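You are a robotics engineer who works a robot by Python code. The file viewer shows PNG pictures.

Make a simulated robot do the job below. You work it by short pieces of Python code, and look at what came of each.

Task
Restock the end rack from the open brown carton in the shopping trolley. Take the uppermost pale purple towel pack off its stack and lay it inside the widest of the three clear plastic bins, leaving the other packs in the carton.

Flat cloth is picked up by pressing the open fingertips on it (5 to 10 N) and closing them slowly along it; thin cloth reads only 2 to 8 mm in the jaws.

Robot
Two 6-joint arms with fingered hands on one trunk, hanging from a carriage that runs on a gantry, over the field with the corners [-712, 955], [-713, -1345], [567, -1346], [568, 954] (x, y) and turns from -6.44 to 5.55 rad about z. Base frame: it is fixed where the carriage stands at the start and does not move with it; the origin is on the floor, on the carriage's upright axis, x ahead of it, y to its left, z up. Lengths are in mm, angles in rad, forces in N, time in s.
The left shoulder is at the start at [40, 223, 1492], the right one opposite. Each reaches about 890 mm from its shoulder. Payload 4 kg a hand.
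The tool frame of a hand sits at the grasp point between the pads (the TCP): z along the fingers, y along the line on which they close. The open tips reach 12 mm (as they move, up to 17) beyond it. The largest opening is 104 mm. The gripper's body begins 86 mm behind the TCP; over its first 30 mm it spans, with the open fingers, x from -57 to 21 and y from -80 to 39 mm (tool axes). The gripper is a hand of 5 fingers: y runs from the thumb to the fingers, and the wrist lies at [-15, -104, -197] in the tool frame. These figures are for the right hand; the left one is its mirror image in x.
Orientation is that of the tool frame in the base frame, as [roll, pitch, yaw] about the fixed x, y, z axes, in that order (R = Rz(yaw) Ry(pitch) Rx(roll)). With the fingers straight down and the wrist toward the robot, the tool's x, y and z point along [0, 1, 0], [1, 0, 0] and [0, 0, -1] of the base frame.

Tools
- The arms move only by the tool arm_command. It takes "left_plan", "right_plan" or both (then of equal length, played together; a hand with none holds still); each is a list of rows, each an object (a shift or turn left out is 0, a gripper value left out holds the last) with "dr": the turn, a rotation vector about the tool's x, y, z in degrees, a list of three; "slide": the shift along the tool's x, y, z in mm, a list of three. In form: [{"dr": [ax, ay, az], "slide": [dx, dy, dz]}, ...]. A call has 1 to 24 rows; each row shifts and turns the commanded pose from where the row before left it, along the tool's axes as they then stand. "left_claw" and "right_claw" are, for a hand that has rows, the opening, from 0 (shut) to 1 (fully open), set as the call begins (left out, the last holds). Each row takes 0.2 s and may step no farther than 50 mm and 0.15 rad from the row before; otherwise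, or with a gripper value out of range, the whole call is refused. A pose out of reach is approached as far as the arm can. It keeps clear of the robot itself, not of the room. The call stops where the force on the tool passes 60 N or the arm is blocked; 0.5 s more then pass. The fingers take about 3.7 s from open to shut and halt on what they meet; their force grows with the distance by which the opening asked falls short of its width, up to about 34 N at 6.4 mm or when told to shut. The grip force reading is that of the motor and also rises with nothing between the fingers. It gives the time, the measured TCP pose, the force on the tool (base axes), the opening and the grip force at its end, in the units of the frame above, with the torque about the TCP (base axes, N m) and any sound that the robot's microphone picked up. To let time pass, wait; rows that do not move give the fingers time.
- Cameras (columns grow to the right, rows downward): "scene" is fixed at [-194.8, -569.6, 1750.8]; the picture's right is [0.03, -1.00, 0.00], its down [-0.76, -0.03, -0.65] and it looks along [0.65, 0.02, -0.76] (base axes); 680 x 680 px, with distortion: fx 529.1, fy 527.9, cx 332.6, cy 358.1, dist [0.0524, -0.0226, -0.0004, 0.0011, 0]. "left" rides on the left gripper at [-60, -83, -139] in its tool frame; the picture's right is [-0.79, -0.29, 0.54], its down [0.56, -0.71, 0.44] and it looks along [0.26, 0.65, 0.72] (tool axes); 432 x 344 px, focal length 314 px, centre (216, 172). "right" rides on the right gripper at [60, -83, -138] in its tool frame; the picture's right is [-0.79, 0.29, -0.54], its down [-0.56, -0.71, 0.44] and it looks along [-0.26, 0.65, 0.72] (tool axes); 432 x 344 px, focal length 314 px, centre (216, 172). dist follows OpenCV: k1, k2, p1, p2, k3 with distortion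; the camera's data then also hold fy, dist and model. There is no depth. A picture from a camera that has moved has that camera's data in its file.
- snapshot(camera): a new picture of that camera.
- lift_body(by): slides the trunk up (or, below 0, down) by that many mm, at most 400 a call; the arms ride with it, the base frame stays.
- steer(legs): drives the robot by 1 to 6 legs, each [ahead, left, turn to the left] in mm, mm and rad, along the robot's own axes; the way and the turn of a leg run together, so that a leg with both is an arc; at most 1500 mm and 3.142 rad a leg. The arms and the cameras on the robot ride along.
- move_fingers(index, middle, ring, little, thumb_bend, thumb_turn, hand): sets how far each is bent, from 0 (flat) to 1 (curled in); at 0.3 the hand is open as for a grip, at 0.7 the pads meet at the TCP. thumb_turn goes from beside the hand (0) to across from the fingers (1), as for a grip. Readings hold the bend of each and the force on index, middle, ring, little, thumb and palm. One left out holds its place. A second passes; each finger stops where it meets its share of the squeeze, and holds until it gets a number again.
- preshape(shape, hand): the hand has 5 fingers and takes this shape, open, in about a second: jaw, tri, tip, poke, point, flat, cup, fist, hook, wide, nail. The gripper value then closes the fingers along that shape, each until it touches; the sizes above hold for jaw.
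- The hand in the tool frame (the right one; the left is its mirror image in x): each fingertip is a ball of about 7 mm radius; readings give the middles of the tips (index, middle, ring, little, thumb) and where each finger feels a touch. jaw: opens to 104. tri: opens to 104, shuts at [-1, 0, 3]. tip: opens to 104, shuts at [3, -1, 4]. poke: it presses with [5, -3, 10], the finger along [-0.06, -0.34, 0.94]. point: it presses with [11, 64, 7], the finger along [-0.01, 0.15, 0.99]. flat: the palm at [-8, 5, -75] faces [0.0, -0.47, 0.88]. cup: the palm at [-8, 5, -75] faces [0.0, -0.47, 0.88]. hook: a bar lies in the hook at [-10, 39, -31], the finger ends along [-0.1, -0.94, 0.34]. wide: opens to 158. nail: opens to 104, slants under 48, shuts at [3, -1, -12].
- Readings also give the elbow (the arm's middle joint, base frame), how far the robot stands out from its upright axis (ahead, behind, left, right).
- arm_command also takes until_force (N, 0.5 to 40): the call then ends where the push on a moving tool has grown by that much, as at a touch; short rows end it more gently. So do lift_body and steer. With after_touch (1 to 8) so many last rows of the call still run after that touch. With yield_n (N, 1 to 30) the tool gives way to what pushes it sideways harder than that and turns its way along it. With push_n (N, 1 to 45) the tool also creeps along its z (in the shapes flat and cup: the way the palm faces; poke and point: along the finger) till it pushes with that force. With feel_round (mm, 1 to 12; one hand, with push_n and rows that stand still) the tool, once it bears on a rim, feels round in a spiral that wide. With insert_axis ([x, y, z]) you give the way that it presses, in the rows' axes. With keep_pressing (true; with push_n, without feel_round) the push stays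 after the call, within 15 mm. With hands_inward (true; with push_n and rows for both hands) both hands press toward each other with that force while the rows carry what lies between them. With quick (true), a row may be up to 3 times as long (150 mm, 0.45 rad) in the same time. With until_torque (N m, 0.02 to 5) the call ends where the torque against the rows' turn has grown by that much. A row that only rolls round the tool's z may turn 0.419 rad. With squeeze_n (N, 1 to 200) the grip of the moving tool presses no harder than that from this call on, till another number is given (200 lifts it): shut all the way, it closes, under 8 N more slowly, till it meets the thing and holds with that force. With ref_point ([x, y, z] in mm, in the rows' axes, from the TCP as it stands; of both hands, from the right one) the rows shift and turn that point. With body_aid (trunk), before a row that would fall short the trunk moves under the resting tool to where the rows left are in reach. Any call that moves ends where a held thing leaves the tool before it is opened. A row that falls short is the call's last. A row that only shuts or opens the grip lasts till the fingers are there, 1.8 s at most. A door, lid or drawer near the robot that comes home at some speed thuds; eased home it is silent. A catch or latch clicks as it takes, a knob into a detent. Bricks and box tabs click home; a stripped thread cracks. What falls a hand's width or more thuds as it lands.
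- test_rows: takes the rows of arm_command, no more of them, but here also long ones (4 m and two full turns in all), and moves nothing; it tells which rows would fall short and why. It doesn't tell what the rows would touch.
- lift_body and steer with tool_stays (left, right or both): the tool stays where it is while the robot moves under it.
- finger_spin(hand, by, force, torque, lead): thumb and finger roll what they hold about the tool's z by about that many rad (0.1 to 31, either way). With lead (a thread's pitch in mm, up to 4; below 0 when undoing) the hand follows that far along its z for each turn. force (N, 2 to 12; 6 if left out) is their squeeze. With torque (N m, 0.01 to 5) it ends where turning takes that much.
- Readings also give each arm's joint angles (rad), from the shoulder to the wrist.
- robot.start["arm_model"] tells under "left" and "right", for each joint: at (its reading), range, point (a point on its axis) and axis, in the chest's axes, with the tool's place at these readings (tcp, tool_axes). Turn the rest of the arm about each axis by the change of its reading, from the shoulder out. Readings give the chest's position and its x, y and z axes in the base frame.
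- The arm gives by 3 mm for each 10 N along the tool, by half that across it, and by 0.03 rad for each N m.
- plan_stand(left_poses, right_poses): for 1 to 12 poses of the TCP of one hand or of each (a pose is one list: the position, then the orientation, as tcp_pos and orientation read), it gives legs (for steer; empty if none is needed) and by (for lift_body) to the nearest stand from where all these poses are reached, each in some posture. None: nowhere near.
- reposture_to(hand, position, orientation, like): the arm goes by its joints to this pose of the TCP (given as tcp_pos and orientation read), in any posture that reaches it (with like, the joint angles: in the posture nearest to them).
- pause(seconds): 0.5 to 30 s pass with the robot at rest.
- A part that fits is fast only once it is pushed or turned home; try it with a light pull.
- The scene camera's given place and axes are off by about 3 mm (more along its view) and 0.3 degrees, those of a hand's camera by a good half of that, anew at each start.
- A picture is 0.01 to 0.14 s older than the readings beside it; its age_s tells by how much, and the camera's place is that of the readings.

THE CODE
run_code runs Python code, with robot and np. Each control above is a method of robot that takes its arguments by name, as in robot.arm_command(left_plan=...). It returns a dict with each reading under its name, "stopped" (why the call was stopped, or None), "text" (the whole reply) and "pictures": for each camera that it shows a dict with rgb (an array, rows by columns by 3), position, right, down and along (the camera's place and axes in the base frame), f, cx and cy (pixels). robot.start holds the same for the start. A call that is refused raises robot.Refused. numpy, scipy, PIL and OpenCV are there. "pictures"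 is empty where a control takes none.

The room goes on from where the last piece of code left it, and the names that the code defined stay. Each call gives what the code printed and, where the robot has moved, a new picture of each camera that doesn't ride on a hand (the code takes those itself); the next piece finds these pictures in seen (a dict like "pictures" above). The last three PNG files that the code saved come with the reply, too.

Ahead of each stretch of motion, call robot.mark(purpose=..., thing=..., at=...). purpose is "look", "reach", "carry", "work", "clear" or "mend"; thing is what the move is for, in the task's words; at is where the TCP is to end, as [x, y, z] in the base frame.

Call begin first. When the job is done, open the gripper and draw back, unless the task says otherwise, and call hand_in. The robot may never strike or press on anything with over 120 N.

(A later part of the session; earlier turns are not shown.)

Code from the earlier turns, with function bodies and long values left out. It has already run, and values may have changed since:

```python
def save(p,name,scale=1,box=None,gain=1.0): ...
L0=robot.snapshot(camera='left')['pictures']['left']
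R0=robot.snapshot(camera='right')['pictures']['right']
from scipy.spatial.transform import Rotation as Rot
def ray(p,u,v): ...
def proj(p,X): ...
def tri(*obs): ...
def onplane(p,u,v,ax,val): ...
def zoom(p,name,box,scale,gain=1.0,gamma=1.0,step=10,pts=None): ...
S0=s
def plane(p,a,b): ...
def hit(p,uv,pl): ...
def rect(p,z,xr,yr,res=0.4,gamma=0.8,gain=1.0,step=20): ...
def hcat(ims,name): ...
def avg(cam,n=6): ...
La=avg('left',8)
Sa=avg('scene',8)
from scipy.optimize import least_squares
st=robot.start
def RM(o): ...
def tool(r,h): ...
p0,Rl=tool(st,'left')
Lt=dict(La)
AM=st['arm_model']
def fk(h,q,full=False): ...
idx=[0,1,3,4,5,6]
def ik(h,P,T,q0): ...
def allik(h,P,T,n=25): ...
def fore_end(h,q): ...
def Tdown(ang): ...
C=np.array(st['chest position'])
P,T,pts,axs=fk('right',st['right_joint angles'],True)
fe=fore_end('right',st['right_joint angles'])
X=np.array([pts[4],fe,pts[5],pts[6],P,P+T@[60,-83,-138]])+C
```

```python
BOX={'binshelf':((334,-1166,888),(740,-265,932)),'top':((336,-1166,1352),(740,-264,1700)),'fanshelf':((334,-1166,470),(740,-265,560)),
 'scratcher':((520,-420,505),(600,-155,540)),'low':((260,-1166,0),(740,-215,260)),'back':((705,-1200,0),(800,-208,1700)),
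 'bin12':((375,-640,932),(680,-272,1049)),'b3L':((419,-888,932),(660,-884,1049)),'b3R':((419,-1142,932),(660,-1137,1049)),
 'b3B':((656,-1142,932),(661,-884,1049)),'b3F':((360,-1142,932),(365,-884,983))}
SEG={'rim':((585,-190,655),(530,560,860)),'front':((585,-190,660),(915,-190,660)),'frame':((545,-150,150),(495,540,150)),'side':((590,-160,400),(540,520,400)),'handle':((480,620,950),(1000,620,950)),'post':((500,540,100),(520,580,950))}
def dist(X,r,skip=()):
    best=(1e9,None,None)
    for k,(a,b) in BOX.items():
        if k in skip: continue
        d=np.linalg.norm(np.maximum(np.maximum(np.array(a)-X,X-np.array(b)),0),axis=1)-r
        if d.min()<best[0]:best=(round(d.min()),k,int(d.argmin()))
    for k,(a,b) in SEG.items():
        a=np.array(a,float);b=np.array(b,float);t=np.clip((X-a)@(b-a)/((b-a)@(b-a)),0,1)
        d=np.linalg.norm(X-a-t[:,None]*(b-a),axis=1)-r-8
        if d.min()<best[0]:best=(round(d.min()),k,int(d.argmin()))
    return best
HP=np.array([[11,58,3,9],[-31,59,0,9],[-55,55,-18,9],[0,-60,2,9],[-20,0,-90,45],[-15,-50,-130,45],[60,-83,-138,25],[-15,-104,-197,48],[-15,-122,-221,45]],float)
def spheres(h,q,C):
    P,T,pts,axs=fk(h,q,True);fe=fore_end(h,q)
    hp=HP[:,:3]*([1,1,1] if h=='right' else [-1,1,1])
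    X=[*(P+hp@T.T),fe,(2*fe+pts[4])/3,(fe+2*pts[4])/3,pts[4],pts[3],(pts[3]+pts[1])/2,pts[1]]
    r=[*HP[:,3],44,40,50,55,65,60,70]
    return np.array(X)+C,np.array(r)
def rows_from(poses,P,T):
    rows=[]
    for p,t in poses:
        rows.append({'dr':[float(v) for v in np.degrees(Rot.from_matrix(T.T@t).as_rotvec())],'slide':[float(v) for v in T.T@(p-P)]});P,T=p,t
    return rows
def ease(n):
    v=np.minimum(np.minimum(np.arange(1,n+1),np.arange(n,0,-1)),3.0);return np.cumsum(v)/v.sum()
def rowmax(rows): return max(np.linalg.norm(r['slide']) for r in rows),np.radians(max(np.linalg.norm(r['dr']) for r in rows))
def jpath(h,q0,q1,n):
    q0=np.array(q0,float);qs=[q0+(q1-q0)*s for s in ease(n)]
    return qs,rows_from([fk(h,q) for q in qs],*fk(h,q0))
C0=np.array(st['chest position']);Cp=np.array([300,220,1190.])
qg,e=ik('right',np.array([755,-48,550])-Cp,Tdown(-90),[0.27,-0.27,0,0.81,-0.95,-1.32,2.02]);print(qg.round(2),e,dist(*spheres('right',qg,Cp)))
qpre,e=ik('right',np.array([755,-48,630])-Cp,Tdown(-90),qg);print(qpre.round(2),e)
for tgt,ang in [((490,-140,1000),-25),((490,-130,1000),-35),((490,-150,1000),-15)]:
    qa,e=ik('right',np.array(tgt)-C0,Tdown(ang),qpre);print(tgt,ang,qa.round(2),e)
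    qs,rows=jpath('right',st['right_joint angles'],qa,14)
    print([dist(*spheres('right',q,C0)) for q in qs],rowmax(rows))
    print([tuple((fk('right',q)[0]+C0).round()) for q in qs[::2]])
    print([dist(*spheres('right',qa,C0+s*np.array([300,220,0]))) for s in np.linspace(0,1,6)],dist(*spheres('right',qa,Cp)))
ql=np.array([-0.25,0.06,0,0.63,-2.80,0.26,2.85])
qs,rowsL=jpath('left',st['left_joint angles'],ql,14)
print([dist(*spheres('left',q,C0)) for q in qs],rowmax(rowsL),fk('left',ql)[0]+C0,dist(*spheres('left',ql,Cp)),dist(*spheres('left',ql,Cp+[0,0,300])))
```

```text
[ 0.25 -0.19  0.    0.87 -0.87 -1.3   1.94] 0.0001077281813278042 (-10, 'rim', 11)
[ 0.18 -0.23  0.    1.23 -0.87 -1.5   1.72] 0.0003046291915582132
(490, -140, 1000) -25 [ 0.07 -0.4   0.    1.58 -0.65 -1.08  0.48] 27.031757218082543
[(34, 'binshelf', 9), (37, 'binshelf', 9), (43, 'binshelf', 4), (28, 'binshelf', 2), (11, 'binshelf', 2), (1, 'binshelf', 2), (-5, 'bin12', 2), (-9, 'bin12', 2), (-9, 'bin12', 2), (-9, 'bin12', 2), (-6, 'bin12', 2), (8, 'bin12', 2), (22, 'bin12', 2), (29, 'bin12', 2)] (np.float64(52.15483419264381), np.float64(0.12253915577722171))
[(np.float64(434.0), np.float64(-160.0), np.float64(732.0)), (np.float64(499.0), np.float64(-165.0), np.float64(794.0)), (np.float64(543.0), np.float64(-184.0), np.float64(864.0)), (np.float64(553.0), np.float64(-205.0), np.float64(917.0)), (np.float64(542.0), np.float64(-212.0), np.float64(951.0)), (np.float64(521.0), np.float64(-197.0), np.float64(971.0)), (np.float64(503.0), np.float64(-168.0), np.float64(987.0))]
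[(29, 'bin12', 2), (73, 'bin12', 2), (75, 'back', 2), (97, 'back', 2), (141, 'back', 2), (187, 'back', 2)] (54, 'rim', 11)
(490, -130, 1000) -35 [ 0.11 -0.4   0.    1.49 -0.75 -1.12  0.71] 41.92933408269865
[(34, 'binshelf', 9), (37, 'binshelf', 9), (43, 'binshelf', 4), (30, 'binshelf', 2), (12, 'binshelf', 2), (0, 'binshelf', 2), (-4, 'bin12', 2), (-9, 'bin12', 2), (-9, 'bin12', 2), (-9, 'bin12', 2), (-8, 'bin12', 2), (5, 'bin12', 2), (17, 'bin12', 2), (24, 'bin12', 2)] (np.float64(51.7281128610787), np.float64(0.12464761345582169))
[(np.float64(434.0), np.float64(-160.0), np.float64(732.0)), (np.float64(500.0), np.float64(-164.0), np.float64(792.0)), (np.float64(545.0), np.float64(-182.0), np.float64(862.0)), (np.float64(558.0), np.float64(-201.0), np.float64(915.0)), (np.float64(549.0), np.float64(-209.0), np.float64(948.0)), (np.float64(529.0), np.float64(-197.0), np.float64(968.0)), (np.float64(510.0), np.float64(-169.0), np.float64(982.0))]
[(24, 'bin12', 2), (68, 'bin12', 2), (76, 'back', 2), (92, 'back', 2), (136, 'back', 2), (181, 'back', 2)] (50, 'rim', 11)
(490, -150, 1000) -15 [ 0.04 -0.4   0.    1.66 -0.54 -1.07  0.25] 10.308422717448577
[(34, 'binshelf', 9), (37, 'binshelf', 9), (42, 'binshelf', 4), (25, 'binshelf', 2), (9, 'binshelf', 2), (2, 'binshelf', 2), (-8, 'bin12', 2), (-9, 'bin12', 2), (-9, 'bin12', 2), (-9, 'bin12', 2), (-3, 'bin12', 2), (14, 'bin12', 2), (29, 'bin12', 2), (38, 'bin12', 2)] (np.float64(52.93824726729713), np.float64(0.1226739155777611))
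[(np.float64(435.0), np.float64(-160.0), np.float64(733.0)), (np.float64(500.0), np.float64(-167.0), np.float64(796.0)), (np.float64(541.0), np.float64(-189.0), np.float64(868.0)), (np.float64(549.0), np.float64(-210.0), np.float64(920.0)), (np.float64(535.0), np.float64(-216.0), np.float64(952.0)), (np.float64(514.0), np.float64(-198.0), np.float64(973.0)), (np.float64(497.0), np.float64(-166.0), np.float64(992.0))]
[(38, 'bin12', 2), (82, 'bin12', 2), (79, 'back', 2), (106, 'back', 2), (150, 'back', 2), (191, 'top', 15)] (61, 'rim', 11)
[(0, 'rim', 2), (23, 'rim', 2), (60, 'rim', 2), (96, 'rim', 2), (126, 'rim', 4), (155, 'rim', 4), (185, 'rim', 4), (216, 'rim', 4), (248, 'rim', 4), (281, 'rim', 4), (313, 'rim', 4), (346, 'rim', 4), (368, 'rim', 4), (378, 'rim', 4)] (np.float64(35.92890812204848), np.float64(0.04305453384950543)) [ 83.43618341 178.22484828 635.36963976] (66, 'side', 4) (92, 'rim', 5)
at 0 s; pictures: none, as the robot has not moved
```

```python
def dists(h,q,C,skip=(),i0=0):
    X,r=spheres(h,q,C);d=dist(X[i0:],r[i0:],skip);return d[0],d[1],d[2]+i0
for Cp in [(380,220,1270),(400,220,1290),(430,220,1300),(460,220,1320),(490,220,1330),(430,190,1300),(430,260,1300)]:
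    Cp=np.array(Cp,float)
    qg,e=ik('right',np.array([755,-48,550])-Cp,Tdown(-90),[0.27,-0.27,0,0.81,-0.95,-1.32,2.02]);print(Cp,qg.round(2),round(e),dists('right',qg,Cp))
for Cb,y in [((-20,-720,1491),-1012),((-20,-720,1560),-1012),((-60,-720,1491),-1012),((20,-720,1491),-1012),((-20,-700,1491),-985)]:
    Cb=np.array(Cb,float)
    for z in (945,1020):
        qb,e=ik('right',np.array([510,y,z])-Cb,Tdown(-90),qg);X,r=spheres('right',qb,Cb)
        print(Cb,z,qb.round(2),round(e),dists('right',qb,Cb,i0=4),dist(X,r,skip=[k for k in BOX if k!='top']),X[9].round(),X[13].round())
```

```text
[ 380.  220. 1270.] [ 0.13 -0.17  0.    0.73 -0.94 -1.12  2.15] 0 (25, 'rim', 11)
[ 400.  220. 1290.] [ 0.11 -0.16  0.    0.66 -0.97 -1.06  2.22] 0 (36, 'rim', 11)
[ 430.  220. 1300.] [ 0.04 -0.17  0.    0.7  -1.   -1.04  2.24] 0 (40, 'rim', 11)
[ 460.  220. 1320.] [ 0.01 -0.16  0.    0.64 -1.04 -0.99  2.33] 0 (52, 'rim', 11)
[ 490.  220. 1330.] [-0.05 -0.16  0.    0.65 -1.07 -0.96  2.37] 0 (54, 'rim', 10)
[ 430.  190. 1300.] [ 0.05 -0.21  0.    0.66 -1.05 -1.06  2.29] 0 (44, 'rim', 11)
[ 430.  260. 1300.] [ 0.03 -0.1   0.    0.73 -0.93 -1.02  2.19] 0 (36, 'rim', 11)
[ -20. -720. 1491.] 945 [ 0.42 -0.15  0.    0.95 -0.79 -1.47  1.76] 0 (18, 'b3L', 9) (141, 'top', 8) [ 483. -859. 1105.] [ 187. -890. 1193.]
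[ -20. -720. 1491.] 1020 [ 0.42 -0.18  0.    1.2  -0.81 -1.65  1.59] 0 (66, 'top', 8) (66, 'top', 8) [ 494. -858. 1180.] [ 185. -882. 1193.]
[ -20. -720. 1560.] 945 [ 0.51 -0.13  0.    0.57 -0.81 -1.26  1.97] 0 (19, 'b3L', 9) (78, 'top', 13) [ 471. -861. 1108.] [ 214. -898. 1277.]
[ -20. -720. 1560.] 1020 [ 0.42 -0.16  0.    0.97 -0.79 -1.49  1.74] 0 (66, 'top', 8) (66, 'top', 8) [ 484. -858. 1180.] [ 186. -889. 1262.]
[ -60. -720. 1491.] 945 [ 0.58 -0.14  0.    0.69 -0.77 -1.4   1.84] 0 (18, 'b3L', 9) (127, 'top', 13) [ 479. -859. 1106.] [ 194. -895. 1224.]
[ -60. -720. 1491.] 1020 [ 0.55 -0.16  0.    0.99 -0.78 -1.6   1.65] 0 (66, 'top', 8) (66, 'top', 8) [ 490. -858. 1180.] [ 183. -889. 1217.]
[  20. -720. 1491.] 945 [ 0.29 -0.17  0.    1.15 -0.81 -1.51  1.7 ] 0 (18, 'b3L', 9) (141, 'top', 8) [ 487. -858. 1105.] [ 185. -884. 1174.]
[  20. -720. 1491.] 1020 [ 0.29 -0.2   0.    1.38 -0.84 -1.68  1.54] 0 (66, 'top', 8) (66, 'top', 8) [ 497. -858. 1180.] [ 187. -875. 1177.]
[ -20. -700. 1491.] 945 [ 0.42 -0.17  0.    0.94 -0.8  -1.48  1.77] 0 (9, 'b3L', 5) (141, 'top', 8) [ 483. -832. 1105.] [ 187. -866. 1194.]
[ -20. -700. 1491.] 1020 [ 0.42 -0.19  0.    1.2  -0.82 -1.65  1.6 ] 0 (66, 'top', 8) (66, 'top', 8) [ 493. -831. 1180.] [ 185. -857. 1194.]
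at 0 s; pictures: none, as the robot has not moved
```

```python
Cp=np.array([440,220,1310.])
qg,e=ik('right',np.array([755,-48,550])-Cp,Tdown(-90),qg)
qa,e=ik('right',np.array([235,-255,850])-C0,Tdown(-90),qg);print(qa.round(2),e)
q0=np.array(st['right_joint angles']);n=18
ss=ease(n)
def wpath(s):
    w=np.array([1-(1-s)**2,s,0,s**1.3,s,s,s]);return q0+(qa-q0)*w
qs=[wpath(s) for s in ss]
rowsR=rows_from([fk('right',q) for q in qs],*fk('right',q0))
print([dists('right',q,C0) for q in qs],rowmax(rowsR))
print([(fk('right',q)[0]+C0).round().tolist() for q in qs])
ql=np.array([-0.36,0.06,0,0.58,-2.80,0.26,2.85])
qsl,rowsL=jpath('left',st['left_joint angles'],ql,n)
print(rowmax(rowsL),fk('left',ql)[0]+C0,dists('left',ql,Cp),dists('left',ql,Cp+[0,0,180]))
print([dists('right',qa,C0+s*np.array([440,220,0])) for s in np.linspace(0,1,11)])
path=[np.array([60,150,0])*s for s in np.linspace(0,1,4)]+[np.array([60,150,0])+np.array([380,70,0])*s for s in np.linspace(0.1,1,10)]
print([dists('right',qa,C0+d) for d in path],dists('right',qa,Cp))
print(robot.test_rows(left_plan=rowsL,right_plan=rowsR)['text'])
```

```text
[-0.4  -0.31  0.    1.5  -1.01 -1.21  1.89] 0.0006400859223641184
[(46, 'binshelf', 9), (58, 'binshelf', 5), (62, 'binshelf', 5), (68, 'binshelf', 5), (66, 'binshelf', 4), (60, 'binshelf', 4), (55, 'binshelf', 4), (51, 'binshelf', 4), (49, 'binshelf', 4), (48, 'binshelf', 4), (50, 'binshelf', 4), (54, 'binshelf', 4), (59, 'binshelf', 4), (65, 'binshelf', 4), (70, 'binshelf', 4), (73, 'binshelf', 4), (74, 'binshelf', 4), (75, 'binshelf', 4)] (np.float64(21.90831718339973), np.float64(0.10701601744824464))
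[[408.0, -161.0, 717.0], [391.0, -162.0, 712.0], [369.0, -166.0, 708.0], [351.0, -172.0, 709.0], [336.0, -179.0, 712.0], [322.0, -188.0, 718.0], [310.0, -198.0, 726.0], [298.0, -209.0, 735.0], [287.0, -219.0, 745.0], [277.0, -229.0, 757.0], [268.0, -239.0, 769.0], [259.0, -247.0, 782.0], [251.0, -253.0, 795.0], [245.0, -257.0, 808.0], [239.0, -259.0, 822.0], [236.0, -258.0, 836.0], [235.0, -256.0, 845.0], [235.0, -255.0, 850.0]]
(np.float64(34.512465017558206), np.float64(0.042277906999386494)) [-36.7972446  178.86267707 634.15512017] (71, 'post', 9) (42, 'rim', 7)
[(75, 'binshelf', 4), (37, 'binshelf', 4), (18, 'binshelf', 4), (27, 'binshelf', 2), (38, 'binshelf', 2), (59, 'binshelf', 2), (80, 'binshelf', 2), (102, 'binshelf', 2), (119, 'back', 0), (103, 'back', 0), (108, 'back', 0)]
[(75, 'binshelf', 4), (70, 'binshelf', 0), (73, 'binshelf', 0), (104, 'binshelf', 0), (107, 'binshelf', 0), (112, 'binshelf', 1), (119, 'binshelf', 2), (125, 'binshelf', 1), (132, 'binshelf', 1), (127, 'rim', 3), (118, 'rim', 3), (120, 'rim', 3), (113, 'back', 0), (108, 'back', 0)] (26, 'rim', 2)
right hand would fall short: row 12, 13, 14, 15, 16, 17, 18 (row 12: the arm would meet the robot's body; short by 18.0 mm and 0.105 rad; another posture of the arm reaches the last pose; with body_aid the robot looks for a place from which the rows are in reach)
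left fingertips at the last pose, as now bent (base frame): [[7.0, 166.0, 597.0], [7.0, 187.0, 595.0], [9.0, 208.0, 597.0], [17.0, 233.0, 613.0], [-84.0, 178.0, 670.0]]
right fingertips at the last pose, as now bent (base frame): [[247.0, -314.0, 848.0], [226.0, -315.0, 847.0], [205.0, -315.0, 851.0], [181.0, -311.0, 869.0], [236.0, -197.0, 849.0]]
at 0 s; pictures: scene
```

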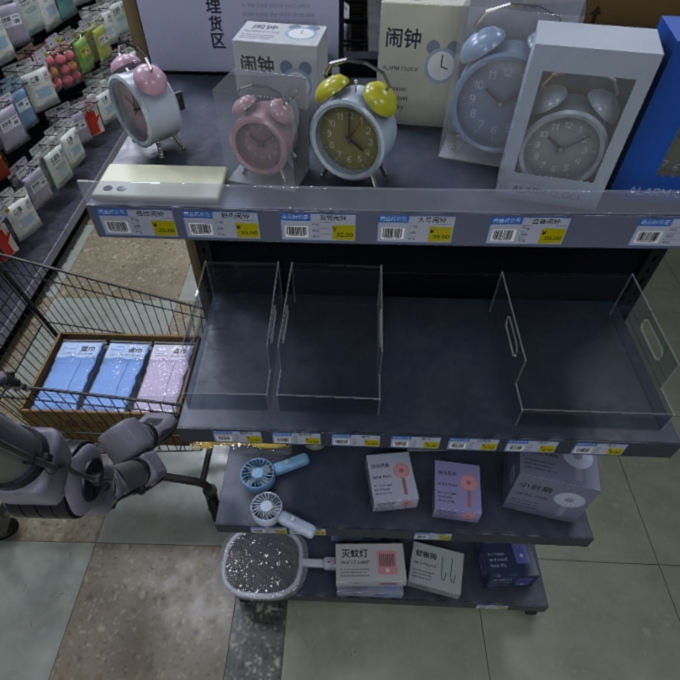

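```python
def Rz(a): return Rot.from_rotvec([0,0,a]).as_matrix()
def dists2(h,q,C,hd,skip=(),i0=0):
    X,r=spheres(h,q,0);X=X@Rz(hd).T+C;d=dist(X[i0:],r[i0:],skip);return d[0],d[1],d[2]+i0
def ikw(h,P,T,C,hd,q): return ik(h,Rz(hd).T@(np.array(P)-C),Rz(hd).T@T,q)
Cp=np.array([385,250,1300.]);hp=0.3
qg,e=ikw('right',[755,-48,550],Tdown(-90),Cp,hp,qg);print(qg.round(2),e,dists2('right',qg,Cp,hp))
for P in ([755,-48,630],[755,-48,800],[720,-48,680]):
    q,e=ikw('right',P,Tdown(-90),Cp,hp,qg);print(q.round(2),e,dists2('right',q,Cp,hp),fk('right',q)[0]+C0,dists2('right',q,C0,0))
qa=q
qs=[wpath(s) for s in ss]
rowsR=rows_from([fk('right',q) for q in qs],*fk('right',q0))
print([dists('right',q,C0) for q in qs],rowmax(rowsR))
ql=np.array([-0.28,0.08,0,0.58,-2.80,0.26,2.85])
qsl,rowsL=jpath('left',st['left_joint angles'],ql,n)
print(rowmax(rowsL),fk('left',ql)[0]+C0,dists2('left',ql,Cp,hp),dists2('left',ql,Cp+[0,0,190],hp))
def legpath(legs,x=0,y=0,h=0,m=8):
    out=[]
    for a,l,t in legs:
        for i in range(m):
            d=Rz(h+t/m/2)@[a/m,l/m,0];x+=d[0];y+=d[1];h+=t/m;out.append((x,y,h))
    return out
legs=[[20,190,0.05],[370,-4,0.25]]
lp=legpath(legs);print(lp[-1])
print([dists2('right',qa,np.array([x,y,1491]),h) for x,y,h in lp])
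print(robot.test_rows(left_plan=rowsL,right_plan=rowsR)['text'])
```

```text
[-0.05  0.03  0.    0.85 -0.66 -1.11  2.26] 0.0003527775276389428 (37, 'rim', 11)
[-0.2   0.04  0.    1.31 -0.59 -1.37  2.07] 0.00038904618153810295 (71, 'front', 2) [ 264.50960788 -393.63275163  821.39967652] (2, 'binshelf', 6)
[-0.28  0.06  0.    1.95 -0.57 -1.84  1.78] 0.000684428227559363 (92, 'back', 1) [ 264.50973424 -393.63271717  991.39946019] (60, 'bin12', 6)
[-0.34  0.01  0.    1.61 -0.6  -1.5   1.99] 0.0005180712816113919 (68, 'front', 1) [ 231.07287542 -383.28953667  871.39957046] (37, 'bin12', 6)
[(42, 'binshelf', 9), (42, 'binshelf', 5), (30, 'binshelf', 5), (20, 'binshelf', 5), (14, 'binshelf', 5), (13, 'binshelf', 5), (9, 'binshelf', 4), (7, 'binshelf', 4), (12, 'binshelf', 4), (15, 'binshelf', 6), (8, 'binshelf', 6), (6, 'binshelf', 6), (7, 'binshelf', 6), (13, 'binshelf', 6), (25, 'binshelf', 6), (39, 'binshelf', 6), (38, 'bin12', 6), (37, 'bin12', 6)] (np.float64(30.968146615409395), np.float64(0.13205093975722834))
(np.float64(30.249371647808204), np.float64(0.03724702807573821)) [ 31.75246231 195.45368535 630.11886939] (82, 'post', 4) (90, 'post', 4)
(np.float64(379.3528531966111), np.float64(250.74722852949998), 0.3)
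[(32, 'bin12', 6), (27, 'bin12', 6), (30, 'bin12', 6), (44, 'bin12', 6), (59, 'binshelf', 4), (61, 'binshelf', 4), (69, 'binshelf', 0), (69, 'binshelf', 0), (33, 'binshelf', 0), (43, 'binshelf', 0), (56, 'binshelf', 0), (71, 'binshelf', 0), (89, 'binshelf', 0), (100, 'back', 0), (78, 'back', 0), (94, 'back', 0)]
every row is in reach
left fingertips at the last pose, as now bent (base frame): [[79.0, 183.0, 596.0], [79.0, 204.0, 594.0], [81.0, 225.0, 597.0], [87.0, 250.0, 614.0], [-18.0, 194.0, 662.0]]
right fingertips at the last pose, as now bent (base frame): [[226.0, -443.0, 869.0], [205.0, -437.0, 868.0], [185.0, -431.0, 872.0], [164.0, -420.0, 890.0], [250.0, -328.0, 870.0]]
at 0 s; pictures: scene
```

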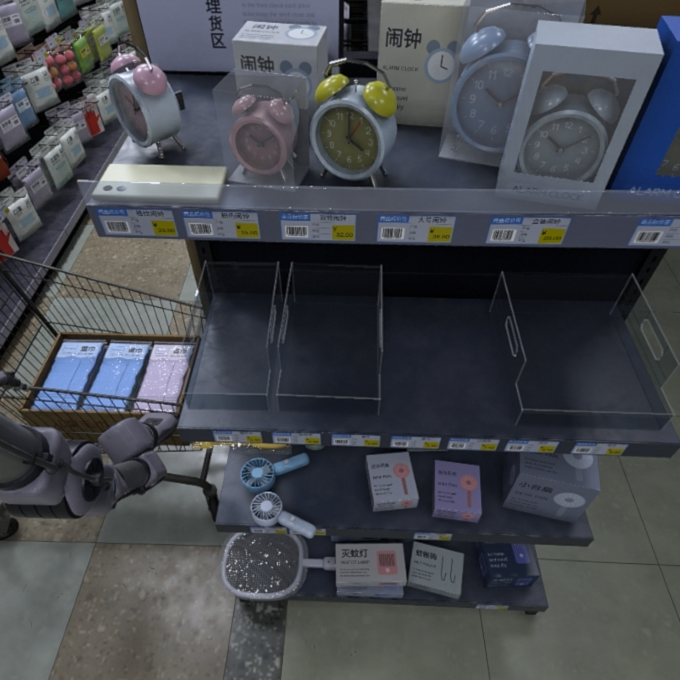

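```python
qa,e=ik('right',np.array([225,-335,885])-C0,Tdown(-88),qg);print(qa.round(2),e)
n=16;ss=ease(n)
def wpath(s):
    w=np.array([1-(1-s)**2.3,s,0,s**1.4,s,s,s]);return q0+(qa-q0)*w+np.array([0,-0.04*np.sin(np.pi*s),0,0,0,0,0])
qs=[wpath(s) for s in ss]
rowsR=rows_from([fk('right',q) for q in qs],*fk('right',q0))
print([dists('right',q,C0) for q in qs],rowmax(rowsR))
print([(fk('right',q)[0]+C0).round().tolist() for q in qs])
qsl,rowsL=jpath('left',st['left_joint angles'],ql,n)
legs=[[30,190,0.0],[361,7,0.3]]
lp=legpath(legs);print(lp[-1])
print([dists2('right',qa,np.array([x,y,1491]),h) for x,y,h in lp],dists2('right',qa,Cp,hp),Rz(hp)@fk('right',qa)[0]+Cp)
print(robot.test_rows(left_plan=rowsL,right_plan=rowsR)['text'])
```

```text
[-0.47 -0.12  0.    1.71 -0.79 -1.28  1.73] 0.0005808291625204652
[(50, 'binshelf', 7), (59, 'binshelf', 5), (70, 'binshelf', 5), (76, 'binshelf', 4), (75, 'binshelf', 4), (76, 'binshelf', 4), (77, 'binshelf', 4), (79, 'binshelf', 4), (82, 'binshelf', 4), (85, 'binshelf', 4), (88, 'binshelf', 4), (74, 'binshelf', 6), (63, 'binshelf', 6), (65, 'binshelf', 6), (74, 'binshelf', 6), (71, 'bin12', 6)] (np.float64(38.430335673754456), np.float64(0.12393555816486498))
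[[401.0, -163.0, 713.0], [371.0, -168.0, 703.0], [335.0, -178.0, 697.0], [306.0, -192.0, 696.0], [282.0, -209.0, 701.0], [263.0, -227.0, 711.0], [248.0, -247.0, 724.0], [236.0, -266.0, 739.0], [227.0, -285.0, 757.0], [220.0, -302.0, 776.0], [215.0, -317.0, 796.0], [214.0, -327.0, 817.0], [215.0, -334.0, 839.0], [219.0, -337.0, 861.0], [223.0, -336.0, 877.0], [225.0, -335.0, 885.0]]
(np.float64(384.587943034152), np.float64(250.64411621134192), 0.3)
[(74, 'bin12', 6), (79, 'binshelf', 0), (75, 'binshelf', 0), (71, 'binshelf', 0), (68, 'binshelf', 0), (65, 'binshelf', 0), (70, 'binshelf', 0), (81, 'binshelf', 0), (64, 'binshelf', 0), (72, 'binshelf', 1), (85, 'binshelf', 1), (101, 'binshelf', 2), (118, 'binshelf', 2), (126, 'back', 0), (122, 'back', 0), (131, 'back', 1)] (73, 'rim', 9) [699.92817724  -3.66182912 693.59951586]
every row is in reach
left fingertips at the last pose, as now bent (base frame): [[79.0, 183.0, 596.0], [78.0, 204.0, 594.0], [80.0, 225.0, 597.0], [87.0, 250.0, 614.0], [-18.0, 194.0, 662.0]]
right fingertips at the last pose, as now bent (base frame): [[239.0, -393.0, 883.0], [218.0, -395.0, 882.0], [197.0, -396.0, 886.0], [173.0, -393.0, 904.0], [224.0, -277.0, 884.0]]
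at 0 s; pictures: scene
```

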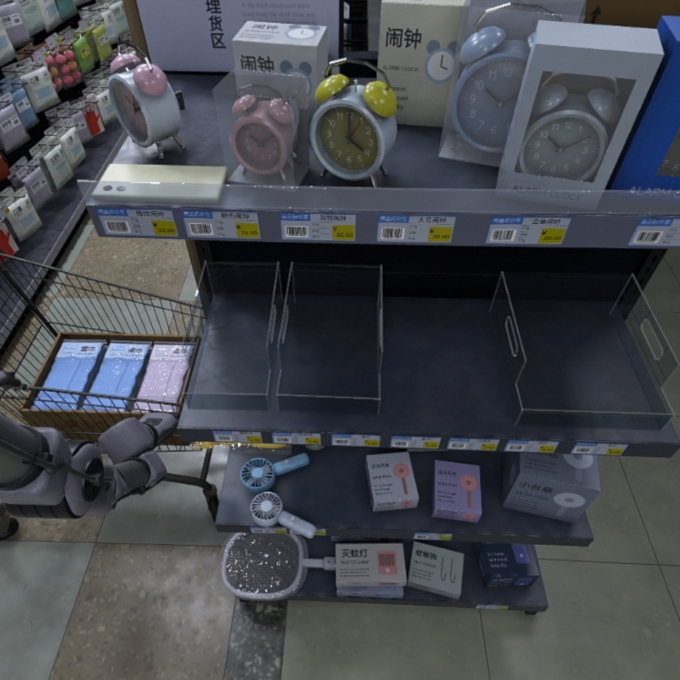

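```python
def brief(r,h='right'):
    print('t',r['time'],'stopped',r['stopped'])
    for k in ('tcp_pos','orientation','force','ft_torque','grip_width','gripper_force','bend','finger forces','fingertips','touch','joint angles'):
        if h+'_'+k in r: print(' ',k,r[h+'_'+k])
    print('  base',r['robot x, y, heading'],'chest',r['chest position'])
robot.mark(purpose='reach',thing='uppermost pale purple towel pack',at=[225,-335,885])
r=robot.arm_command(left_plan=rowsL,right_plan=rowsR)
print(r['text'])
R1=avg('right',4);L1=avg('left',4)
save(R1,'r.png',2,gain=1.3);save(L1,'l.png',2,gain=1.3)
```

```text
time: 3.7
left_tcp_pos: [31.3, 193.3, 631.1]
left_orientation: [-2.553, 0.015, 1.585]
left_force: [0.6, 0.1, 0.0]
left_ft_torque: [0.01, -0.01, -0.01]
left_grip_width: 103.7
left_gripper_force: 0.0
left_shape: jaw
left_bend: [0.3, 0.3, 0.3, 0.3, 0.3, 0.98]
left_finger forces: [0.1, 0.0, 0.0, 0.0, 0.0, 0.0]
left_fingertips: [[-11.5, 57.8, 3.5], [9.9, 58.5, 3.5], [30.9, 60.1, 0.3], [55.1, 55.3, -17.5], [-0.3, -59.0, 2.4]]
left_joint angles: [-0.281, 0.079, 0.0, 0.571, -2.773, 0.248, 2.826]
left_elbow: [-25.0, 251.5, 1152.8]
right_tcp_pos: [224.4, -336.3, 884.6]
right_orientation: [3.142, -0.003, 0.033]
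right_force: [-0.7, 0.1, -0.8]
right_ft_torque: [-0.01, 0.03, 0.01]
right_grip_width: 103.7
right_gripper_force: 0.1
right_shape: jaw
right_bend: [0.3, 0.3, 0.3, 0.3, 0.3, 0.98]
right_finger forces: [0.0, 0.0, 0.1, 0.0, 0.0, 0.1]
right_fingertips: [[11.1, 57.9, 3.2], [-10.3, 59.7, 4.4], [-31.2, 58.6, 0.0], [-55.1, 55.0, -18.1], [0.3, -59.6, 1.7]]
right_joint angles: [-0.471, -0.12, 0.0, 1.712, -0.792, -1.276, 1.737]
right_elbow: [-88.5, -183.3, 1174.5]
left joints allow a turn about the tool's z of: [0.0, 0.0]
right joints allow a turn about the tool's z of: [1.222, -4.014]
trunk travel left (down, up): [-665.0, 135.0]
robot x, y, heading: [-2.9, -6.0, 0.003]
stands out: [300.0, 152.0, 320.0, 413.0]
chest position: [-0.7, 0.4, 1491.4]
chest axes: [[1.0, 0.0, 0.0], [0.0, 1.0, 0.0], [0.0, 0.0, 1.0]]
at 4 s; pictures: scene, r.png, l.png
```

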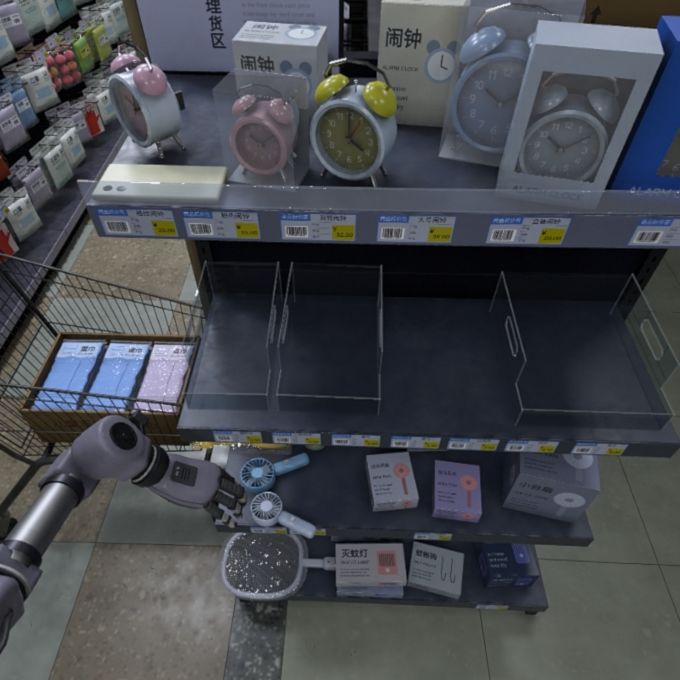

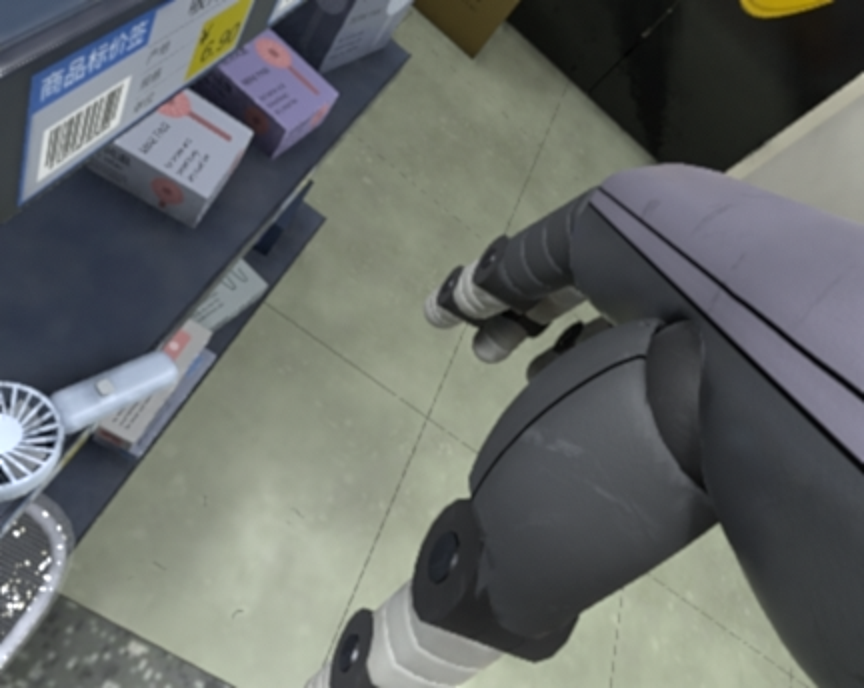

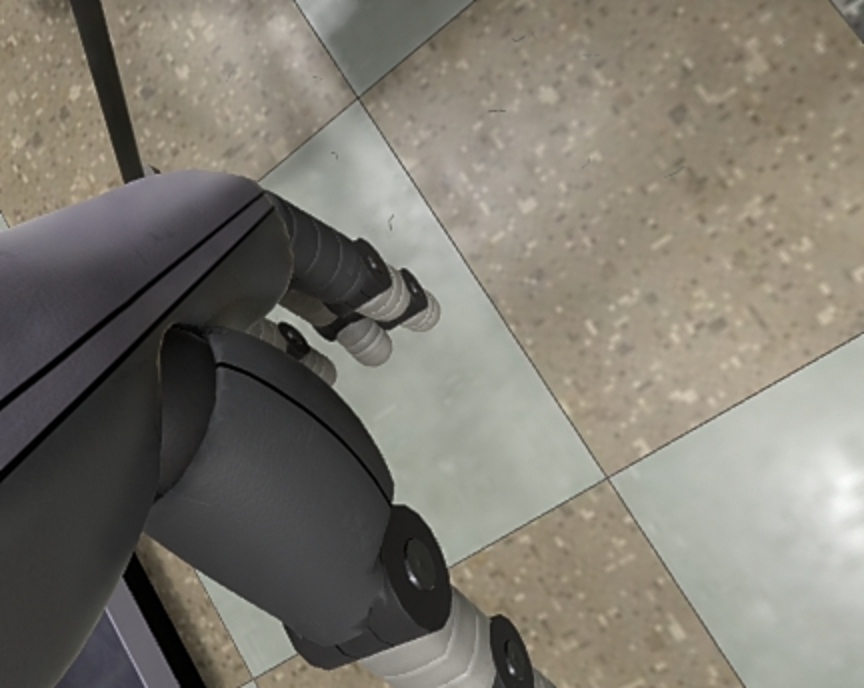

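```python
print('aisle shelf',onplane(L1,72,270,2,0),onplane(L1,115,343,2,0),onplane(S0,0,355,2,0))
print('label TL',tri((S0,211.5,429.8),(R1,16,37.5)),'BL',tri((S0,215,440.5),(R1,9.5,102)))
print('fan shelf right',tri((S0,593.5,538),(R1,204.5,27.5)))
print('floor things',onplane(R1,236,28,2,0),onplane(R1,330,80,2,0),onplane(R1,365,87,2,0),onplane(R1,431,35,2,0))
S1=avg('scene',6)
zoom(S1,'a.png',(0,230,260,560),4,gain=1.3,gamma=0.7)
```

```text
aisle shelf [151.8 888.8   0. ] [-99.7 875.9   0. ] [1287.2  921.3    0. ]
label TL (array([ 335. , -330.4,  931.7]), [2.4, 2.4]) BL (array([ 335.3, -330.9,  894.5]), [2.5, 2.5])
fan shelf right (array([  339.8, -1171.8,   507.2]), [4.1, 4.1])
floor things [  247.8 -2348.2     0. ] [ -616.8 -2771.6     0. ] [-1046.3 -3199.9     0. ] [-3049.7 -7831.1     0. ]
at 4 s; pictures: a.png
```

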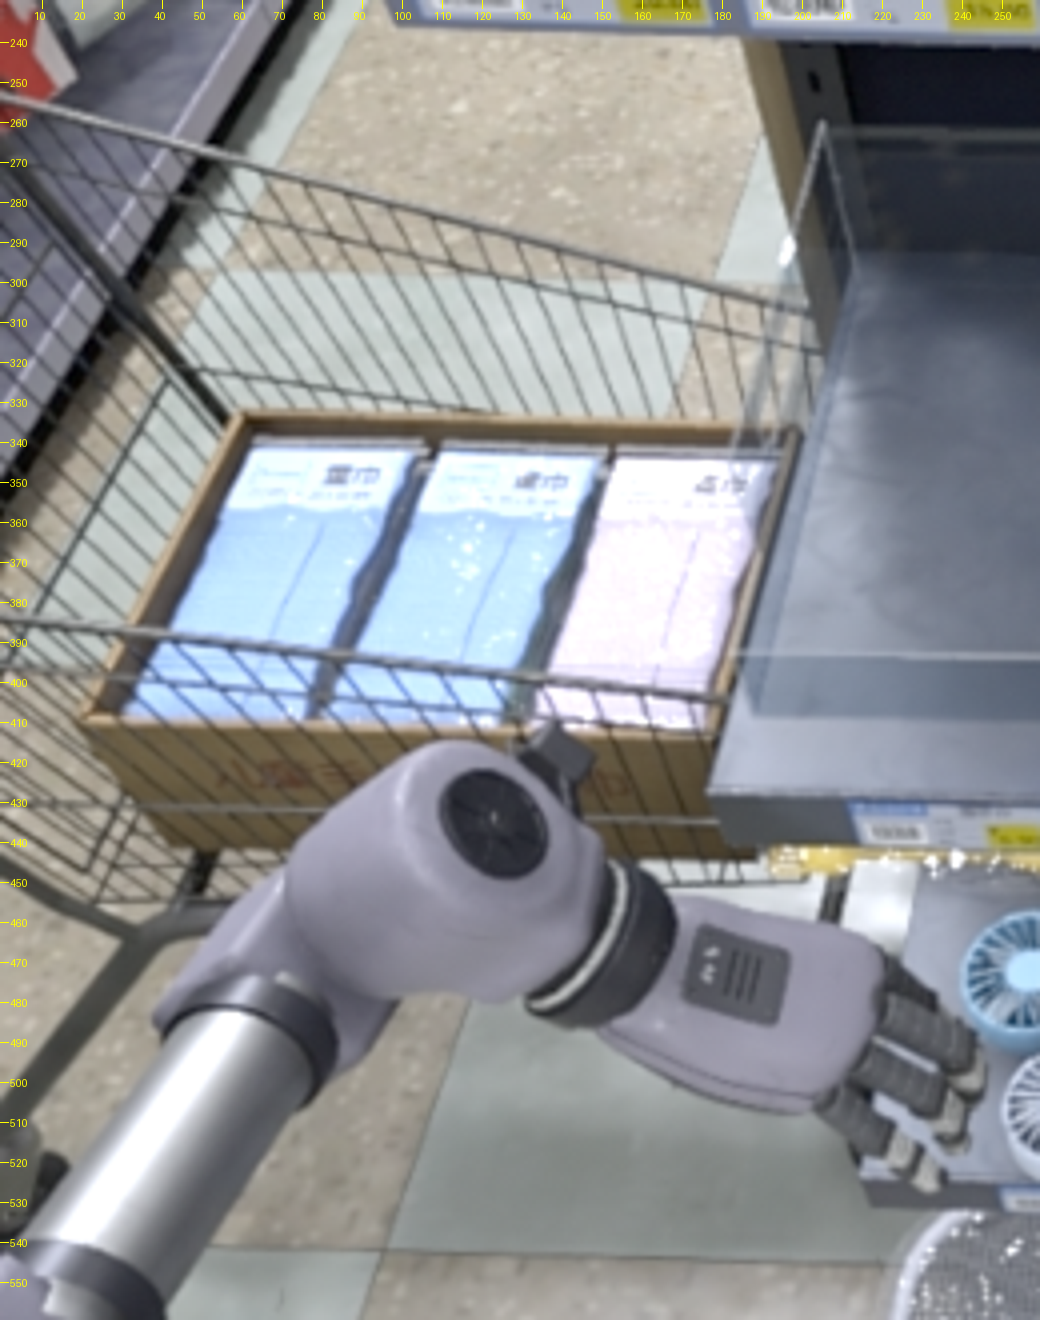

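```python
robot.mark(purpose='reach',thing='uppermost pale purple towel pack',at=[700,-4,885])
r=robot.steer(legs=legs)
brief(r);print(r['chest axes'],r['left_tcp_pos'])
R2=avg('right',4);L2=avg('left',4)
save(R2,'r.png',2,gain=1.2);save(L2,'l.png',2,gain=1.3)
```

```text
t 7.3 stopped None
  tcp_pos [703.7, 3.8, 886.0]
  orientation [3.141, 0.0, 0.329]
  force [-0.7, 0.2, 0.4]
  ft_torque [0.01, -0.02, 0.01]
  grip_width 103.7
  gripper_force 0.2
  bend [0.3, 0.3, 0.3, 0.3, 0.3, 0.98]
  finger forces [0.1, 0.0, 0.1, 0.0, 0.0, 0.0]
  fingertips [[11.1, 57.9, 3.2], [-10.3, 59.7, 4.4], [-31.2, 58.6, 0.0], [-55.1, 55.0, -18.1], [0.3, -59.6, 1.7]]
  joint angles [-0.469, -0.12, 0.0, 1.71, -0.794, -1.278, 1.737]
  base [394.0, 257.3, 0.296] chest [390.9, 259.3, 1493.0]
[[0.9571, 0.2896, -0.0005], [-0.2896, 0.9571, -0.0001], [0.0004, 0.0002, 1.0]] [362.9, 452.9, 630.5]
at 7 s; pictures: scene, r.png, l.png
```

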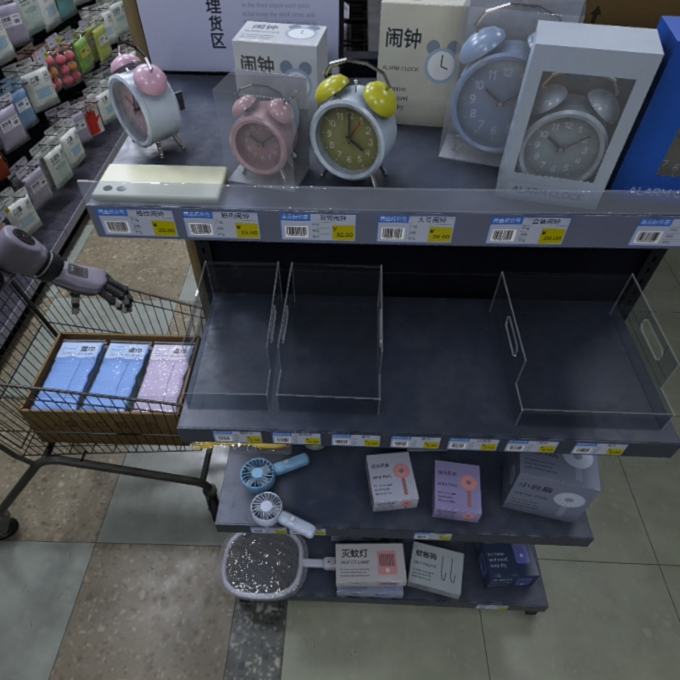

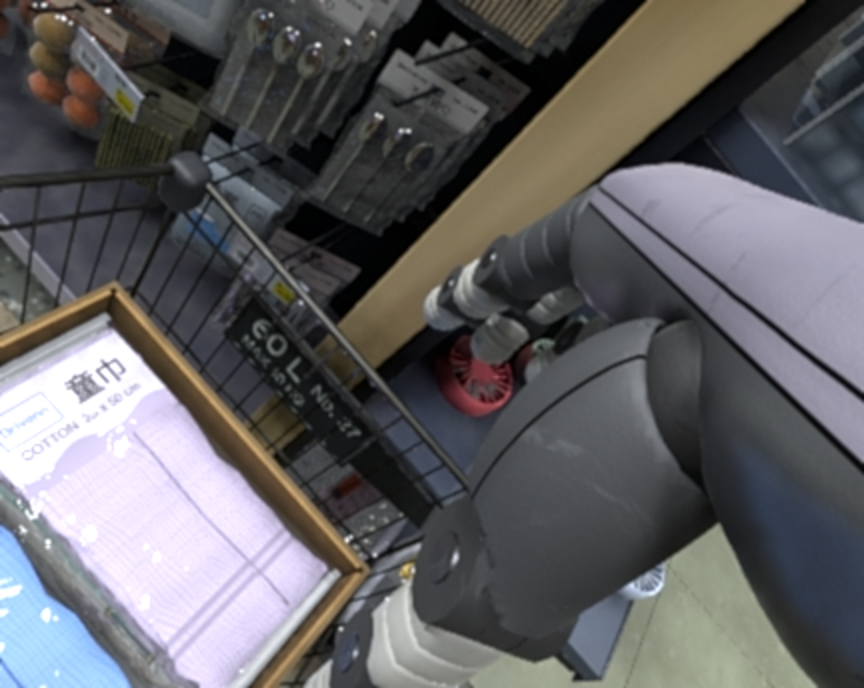

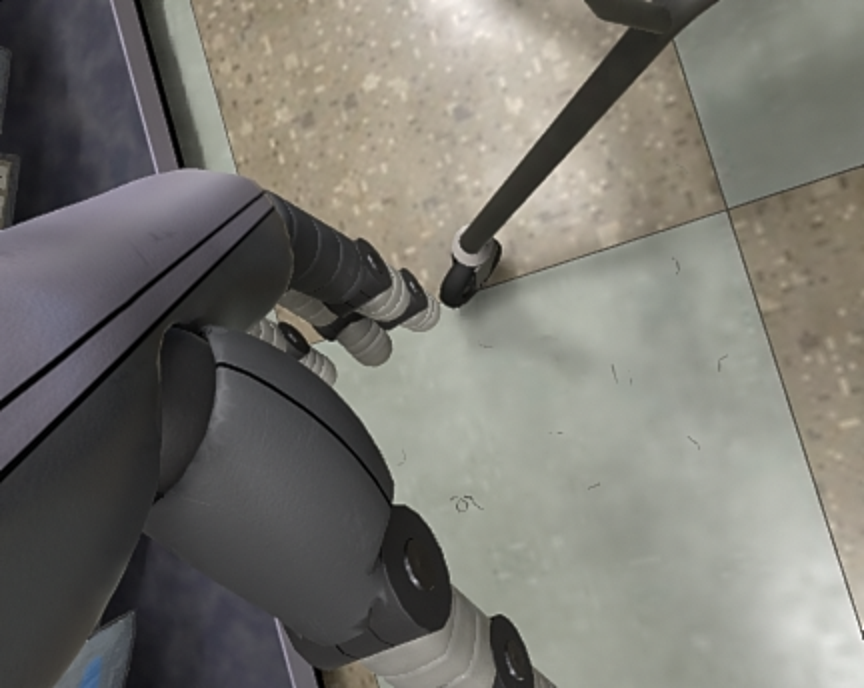

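```python
def state(r):
    C=np.array(r['chest position']);ax=np.array(r['chest axes']);return C,np.arctan2(ax[0,1],ax[0,0])
C,hd=state(r);q=np.array(r['right_joint angles'])
print([dists2('right',q,C-[0,0,d],hd) for d in (100,150,190)],[dists2('left',r['left_joint angles'],C-[0,0,d],hd) for d in (0,100,190)])
print('crease',tri((R2,66,215),(L0,363.5,9),(R0,183,36.5)))
print('far right',tri((R2,58,140),(R0,229.5,27)))
print('near right',tri((R2,184.5,284),(R0,169.5,124)))
print('ball',tri((R2,92,88),(R0,288,12)))
zoom(R2,'a.png',(0,120,210,344),5)
rect(R2,557,(580,930),(-150,70),res=0.3,gamma=1.2).save('b.png')
```

```text
[(116, 'rim', 3), (97, 'rim', 2), (77, 'rim', 9)] [(81, 'post', 4), (76, 'post', 4), (72, 'post', 4)]
crease (array([813. , -67.4, 556.1]), [1.9, 1.2, 0.8])
far right (array([ 909.3, -123.4,  575.3]), [3.4, 3.4])
near right (array([ 617.8, -124.9,  571.9]), [2.3, 2.3])
ball (array([ 929.5, -184.1,  653. ]), [2.8, 2.8])
at 7 s; pictures: a.png, b.png
```

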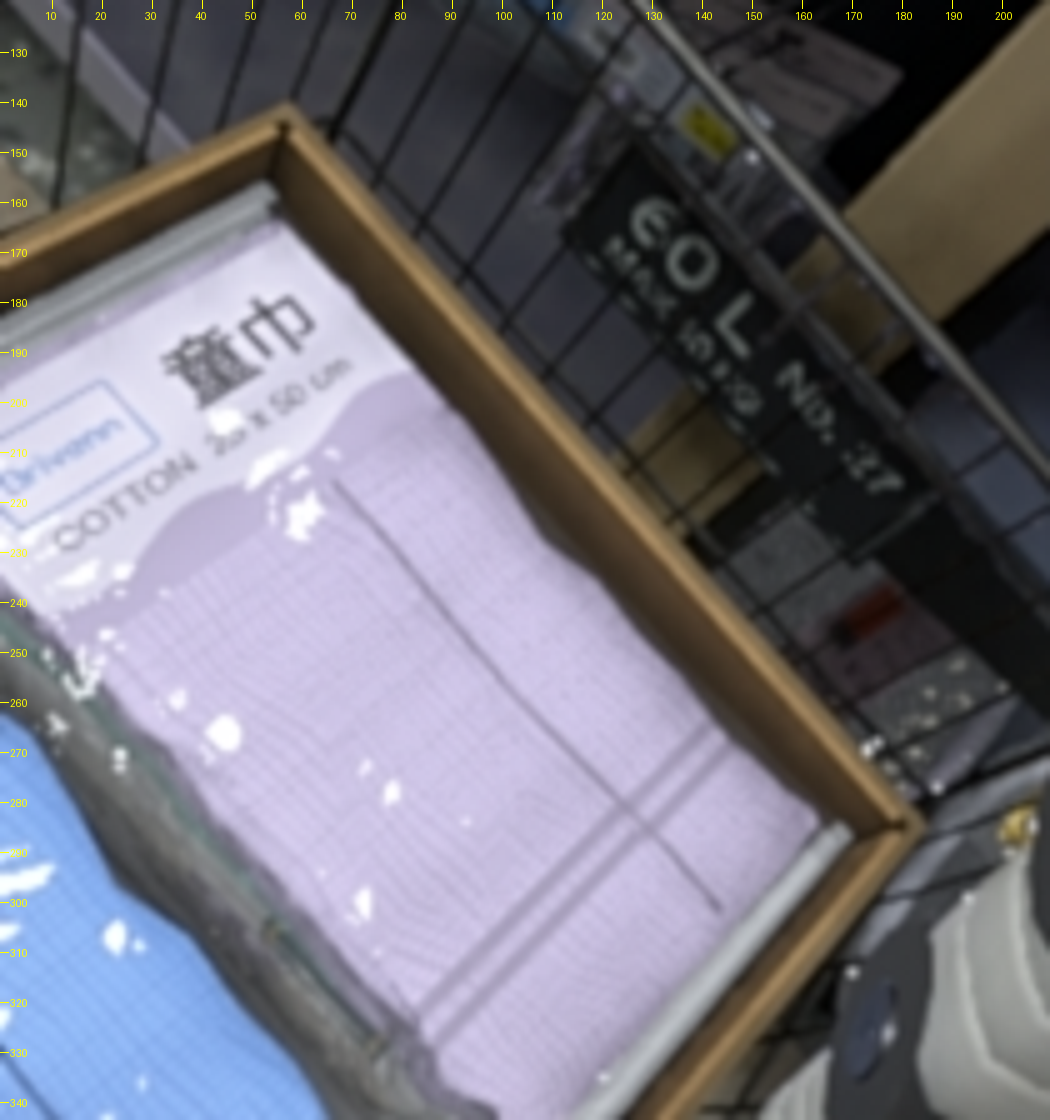

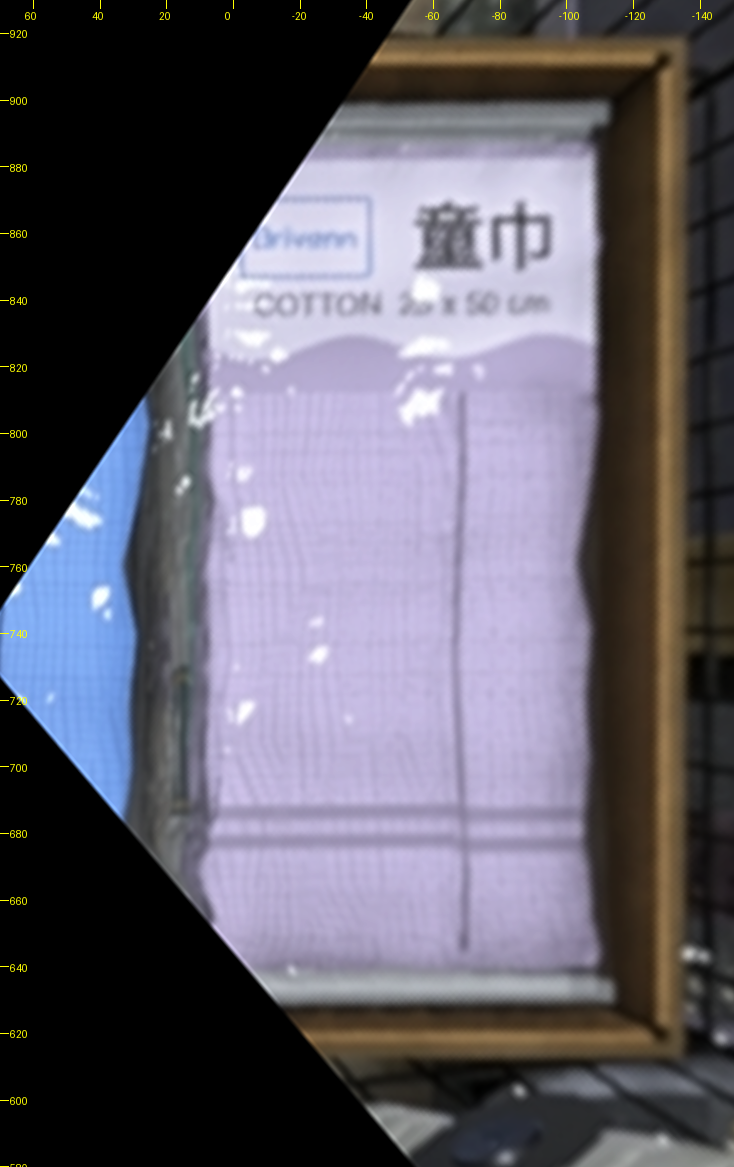

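```python
robot.mark(purpose='reach',thing='uppermost pale purple towel pack',at=[704,4,696])
r=robot.lift_body(by=-190)
brief(r)
R3=avg('right',6)
save(R3,'r.png',3)
rect(R3,557,(580,930),(-150,70),res=0.3,gamma=1.2).save('b.png')
```

```text
t 10.2 stopped None
  tcp_pos [704.3, 5.0, 695.4]
  orientation [3.141, -0.002, 0.329]
  force [0.7, 0.4, 0.9]
  ft_torque [-0.01, 0.01, -0.01]
  grip_width 103.7
  gripper_force 0.0
  bend [0.3, 0.3, 0.3, 0.3, 0.3, 0.98]
  finger forces [0.0, 0.0, 0.0, 0.0, 0.1, 0.0]
  fingertips [[11.1, 57.9, 3.2], [-10.3, 59.7, 4.4], [-31.2, 58.6, 0.0], [-55.1, 55.0, -18.1], [0.3, -59.6, 1.7]]
  joint angles [-0.469, -0.122, 0.0, 1.712, -0.794, -1.276, 1.737]
  base [394.5, 257.5, 0.296] chest [391.6, 258.9, 1302.1]
at 10 s; pictures: scene, r.png, b.png
```

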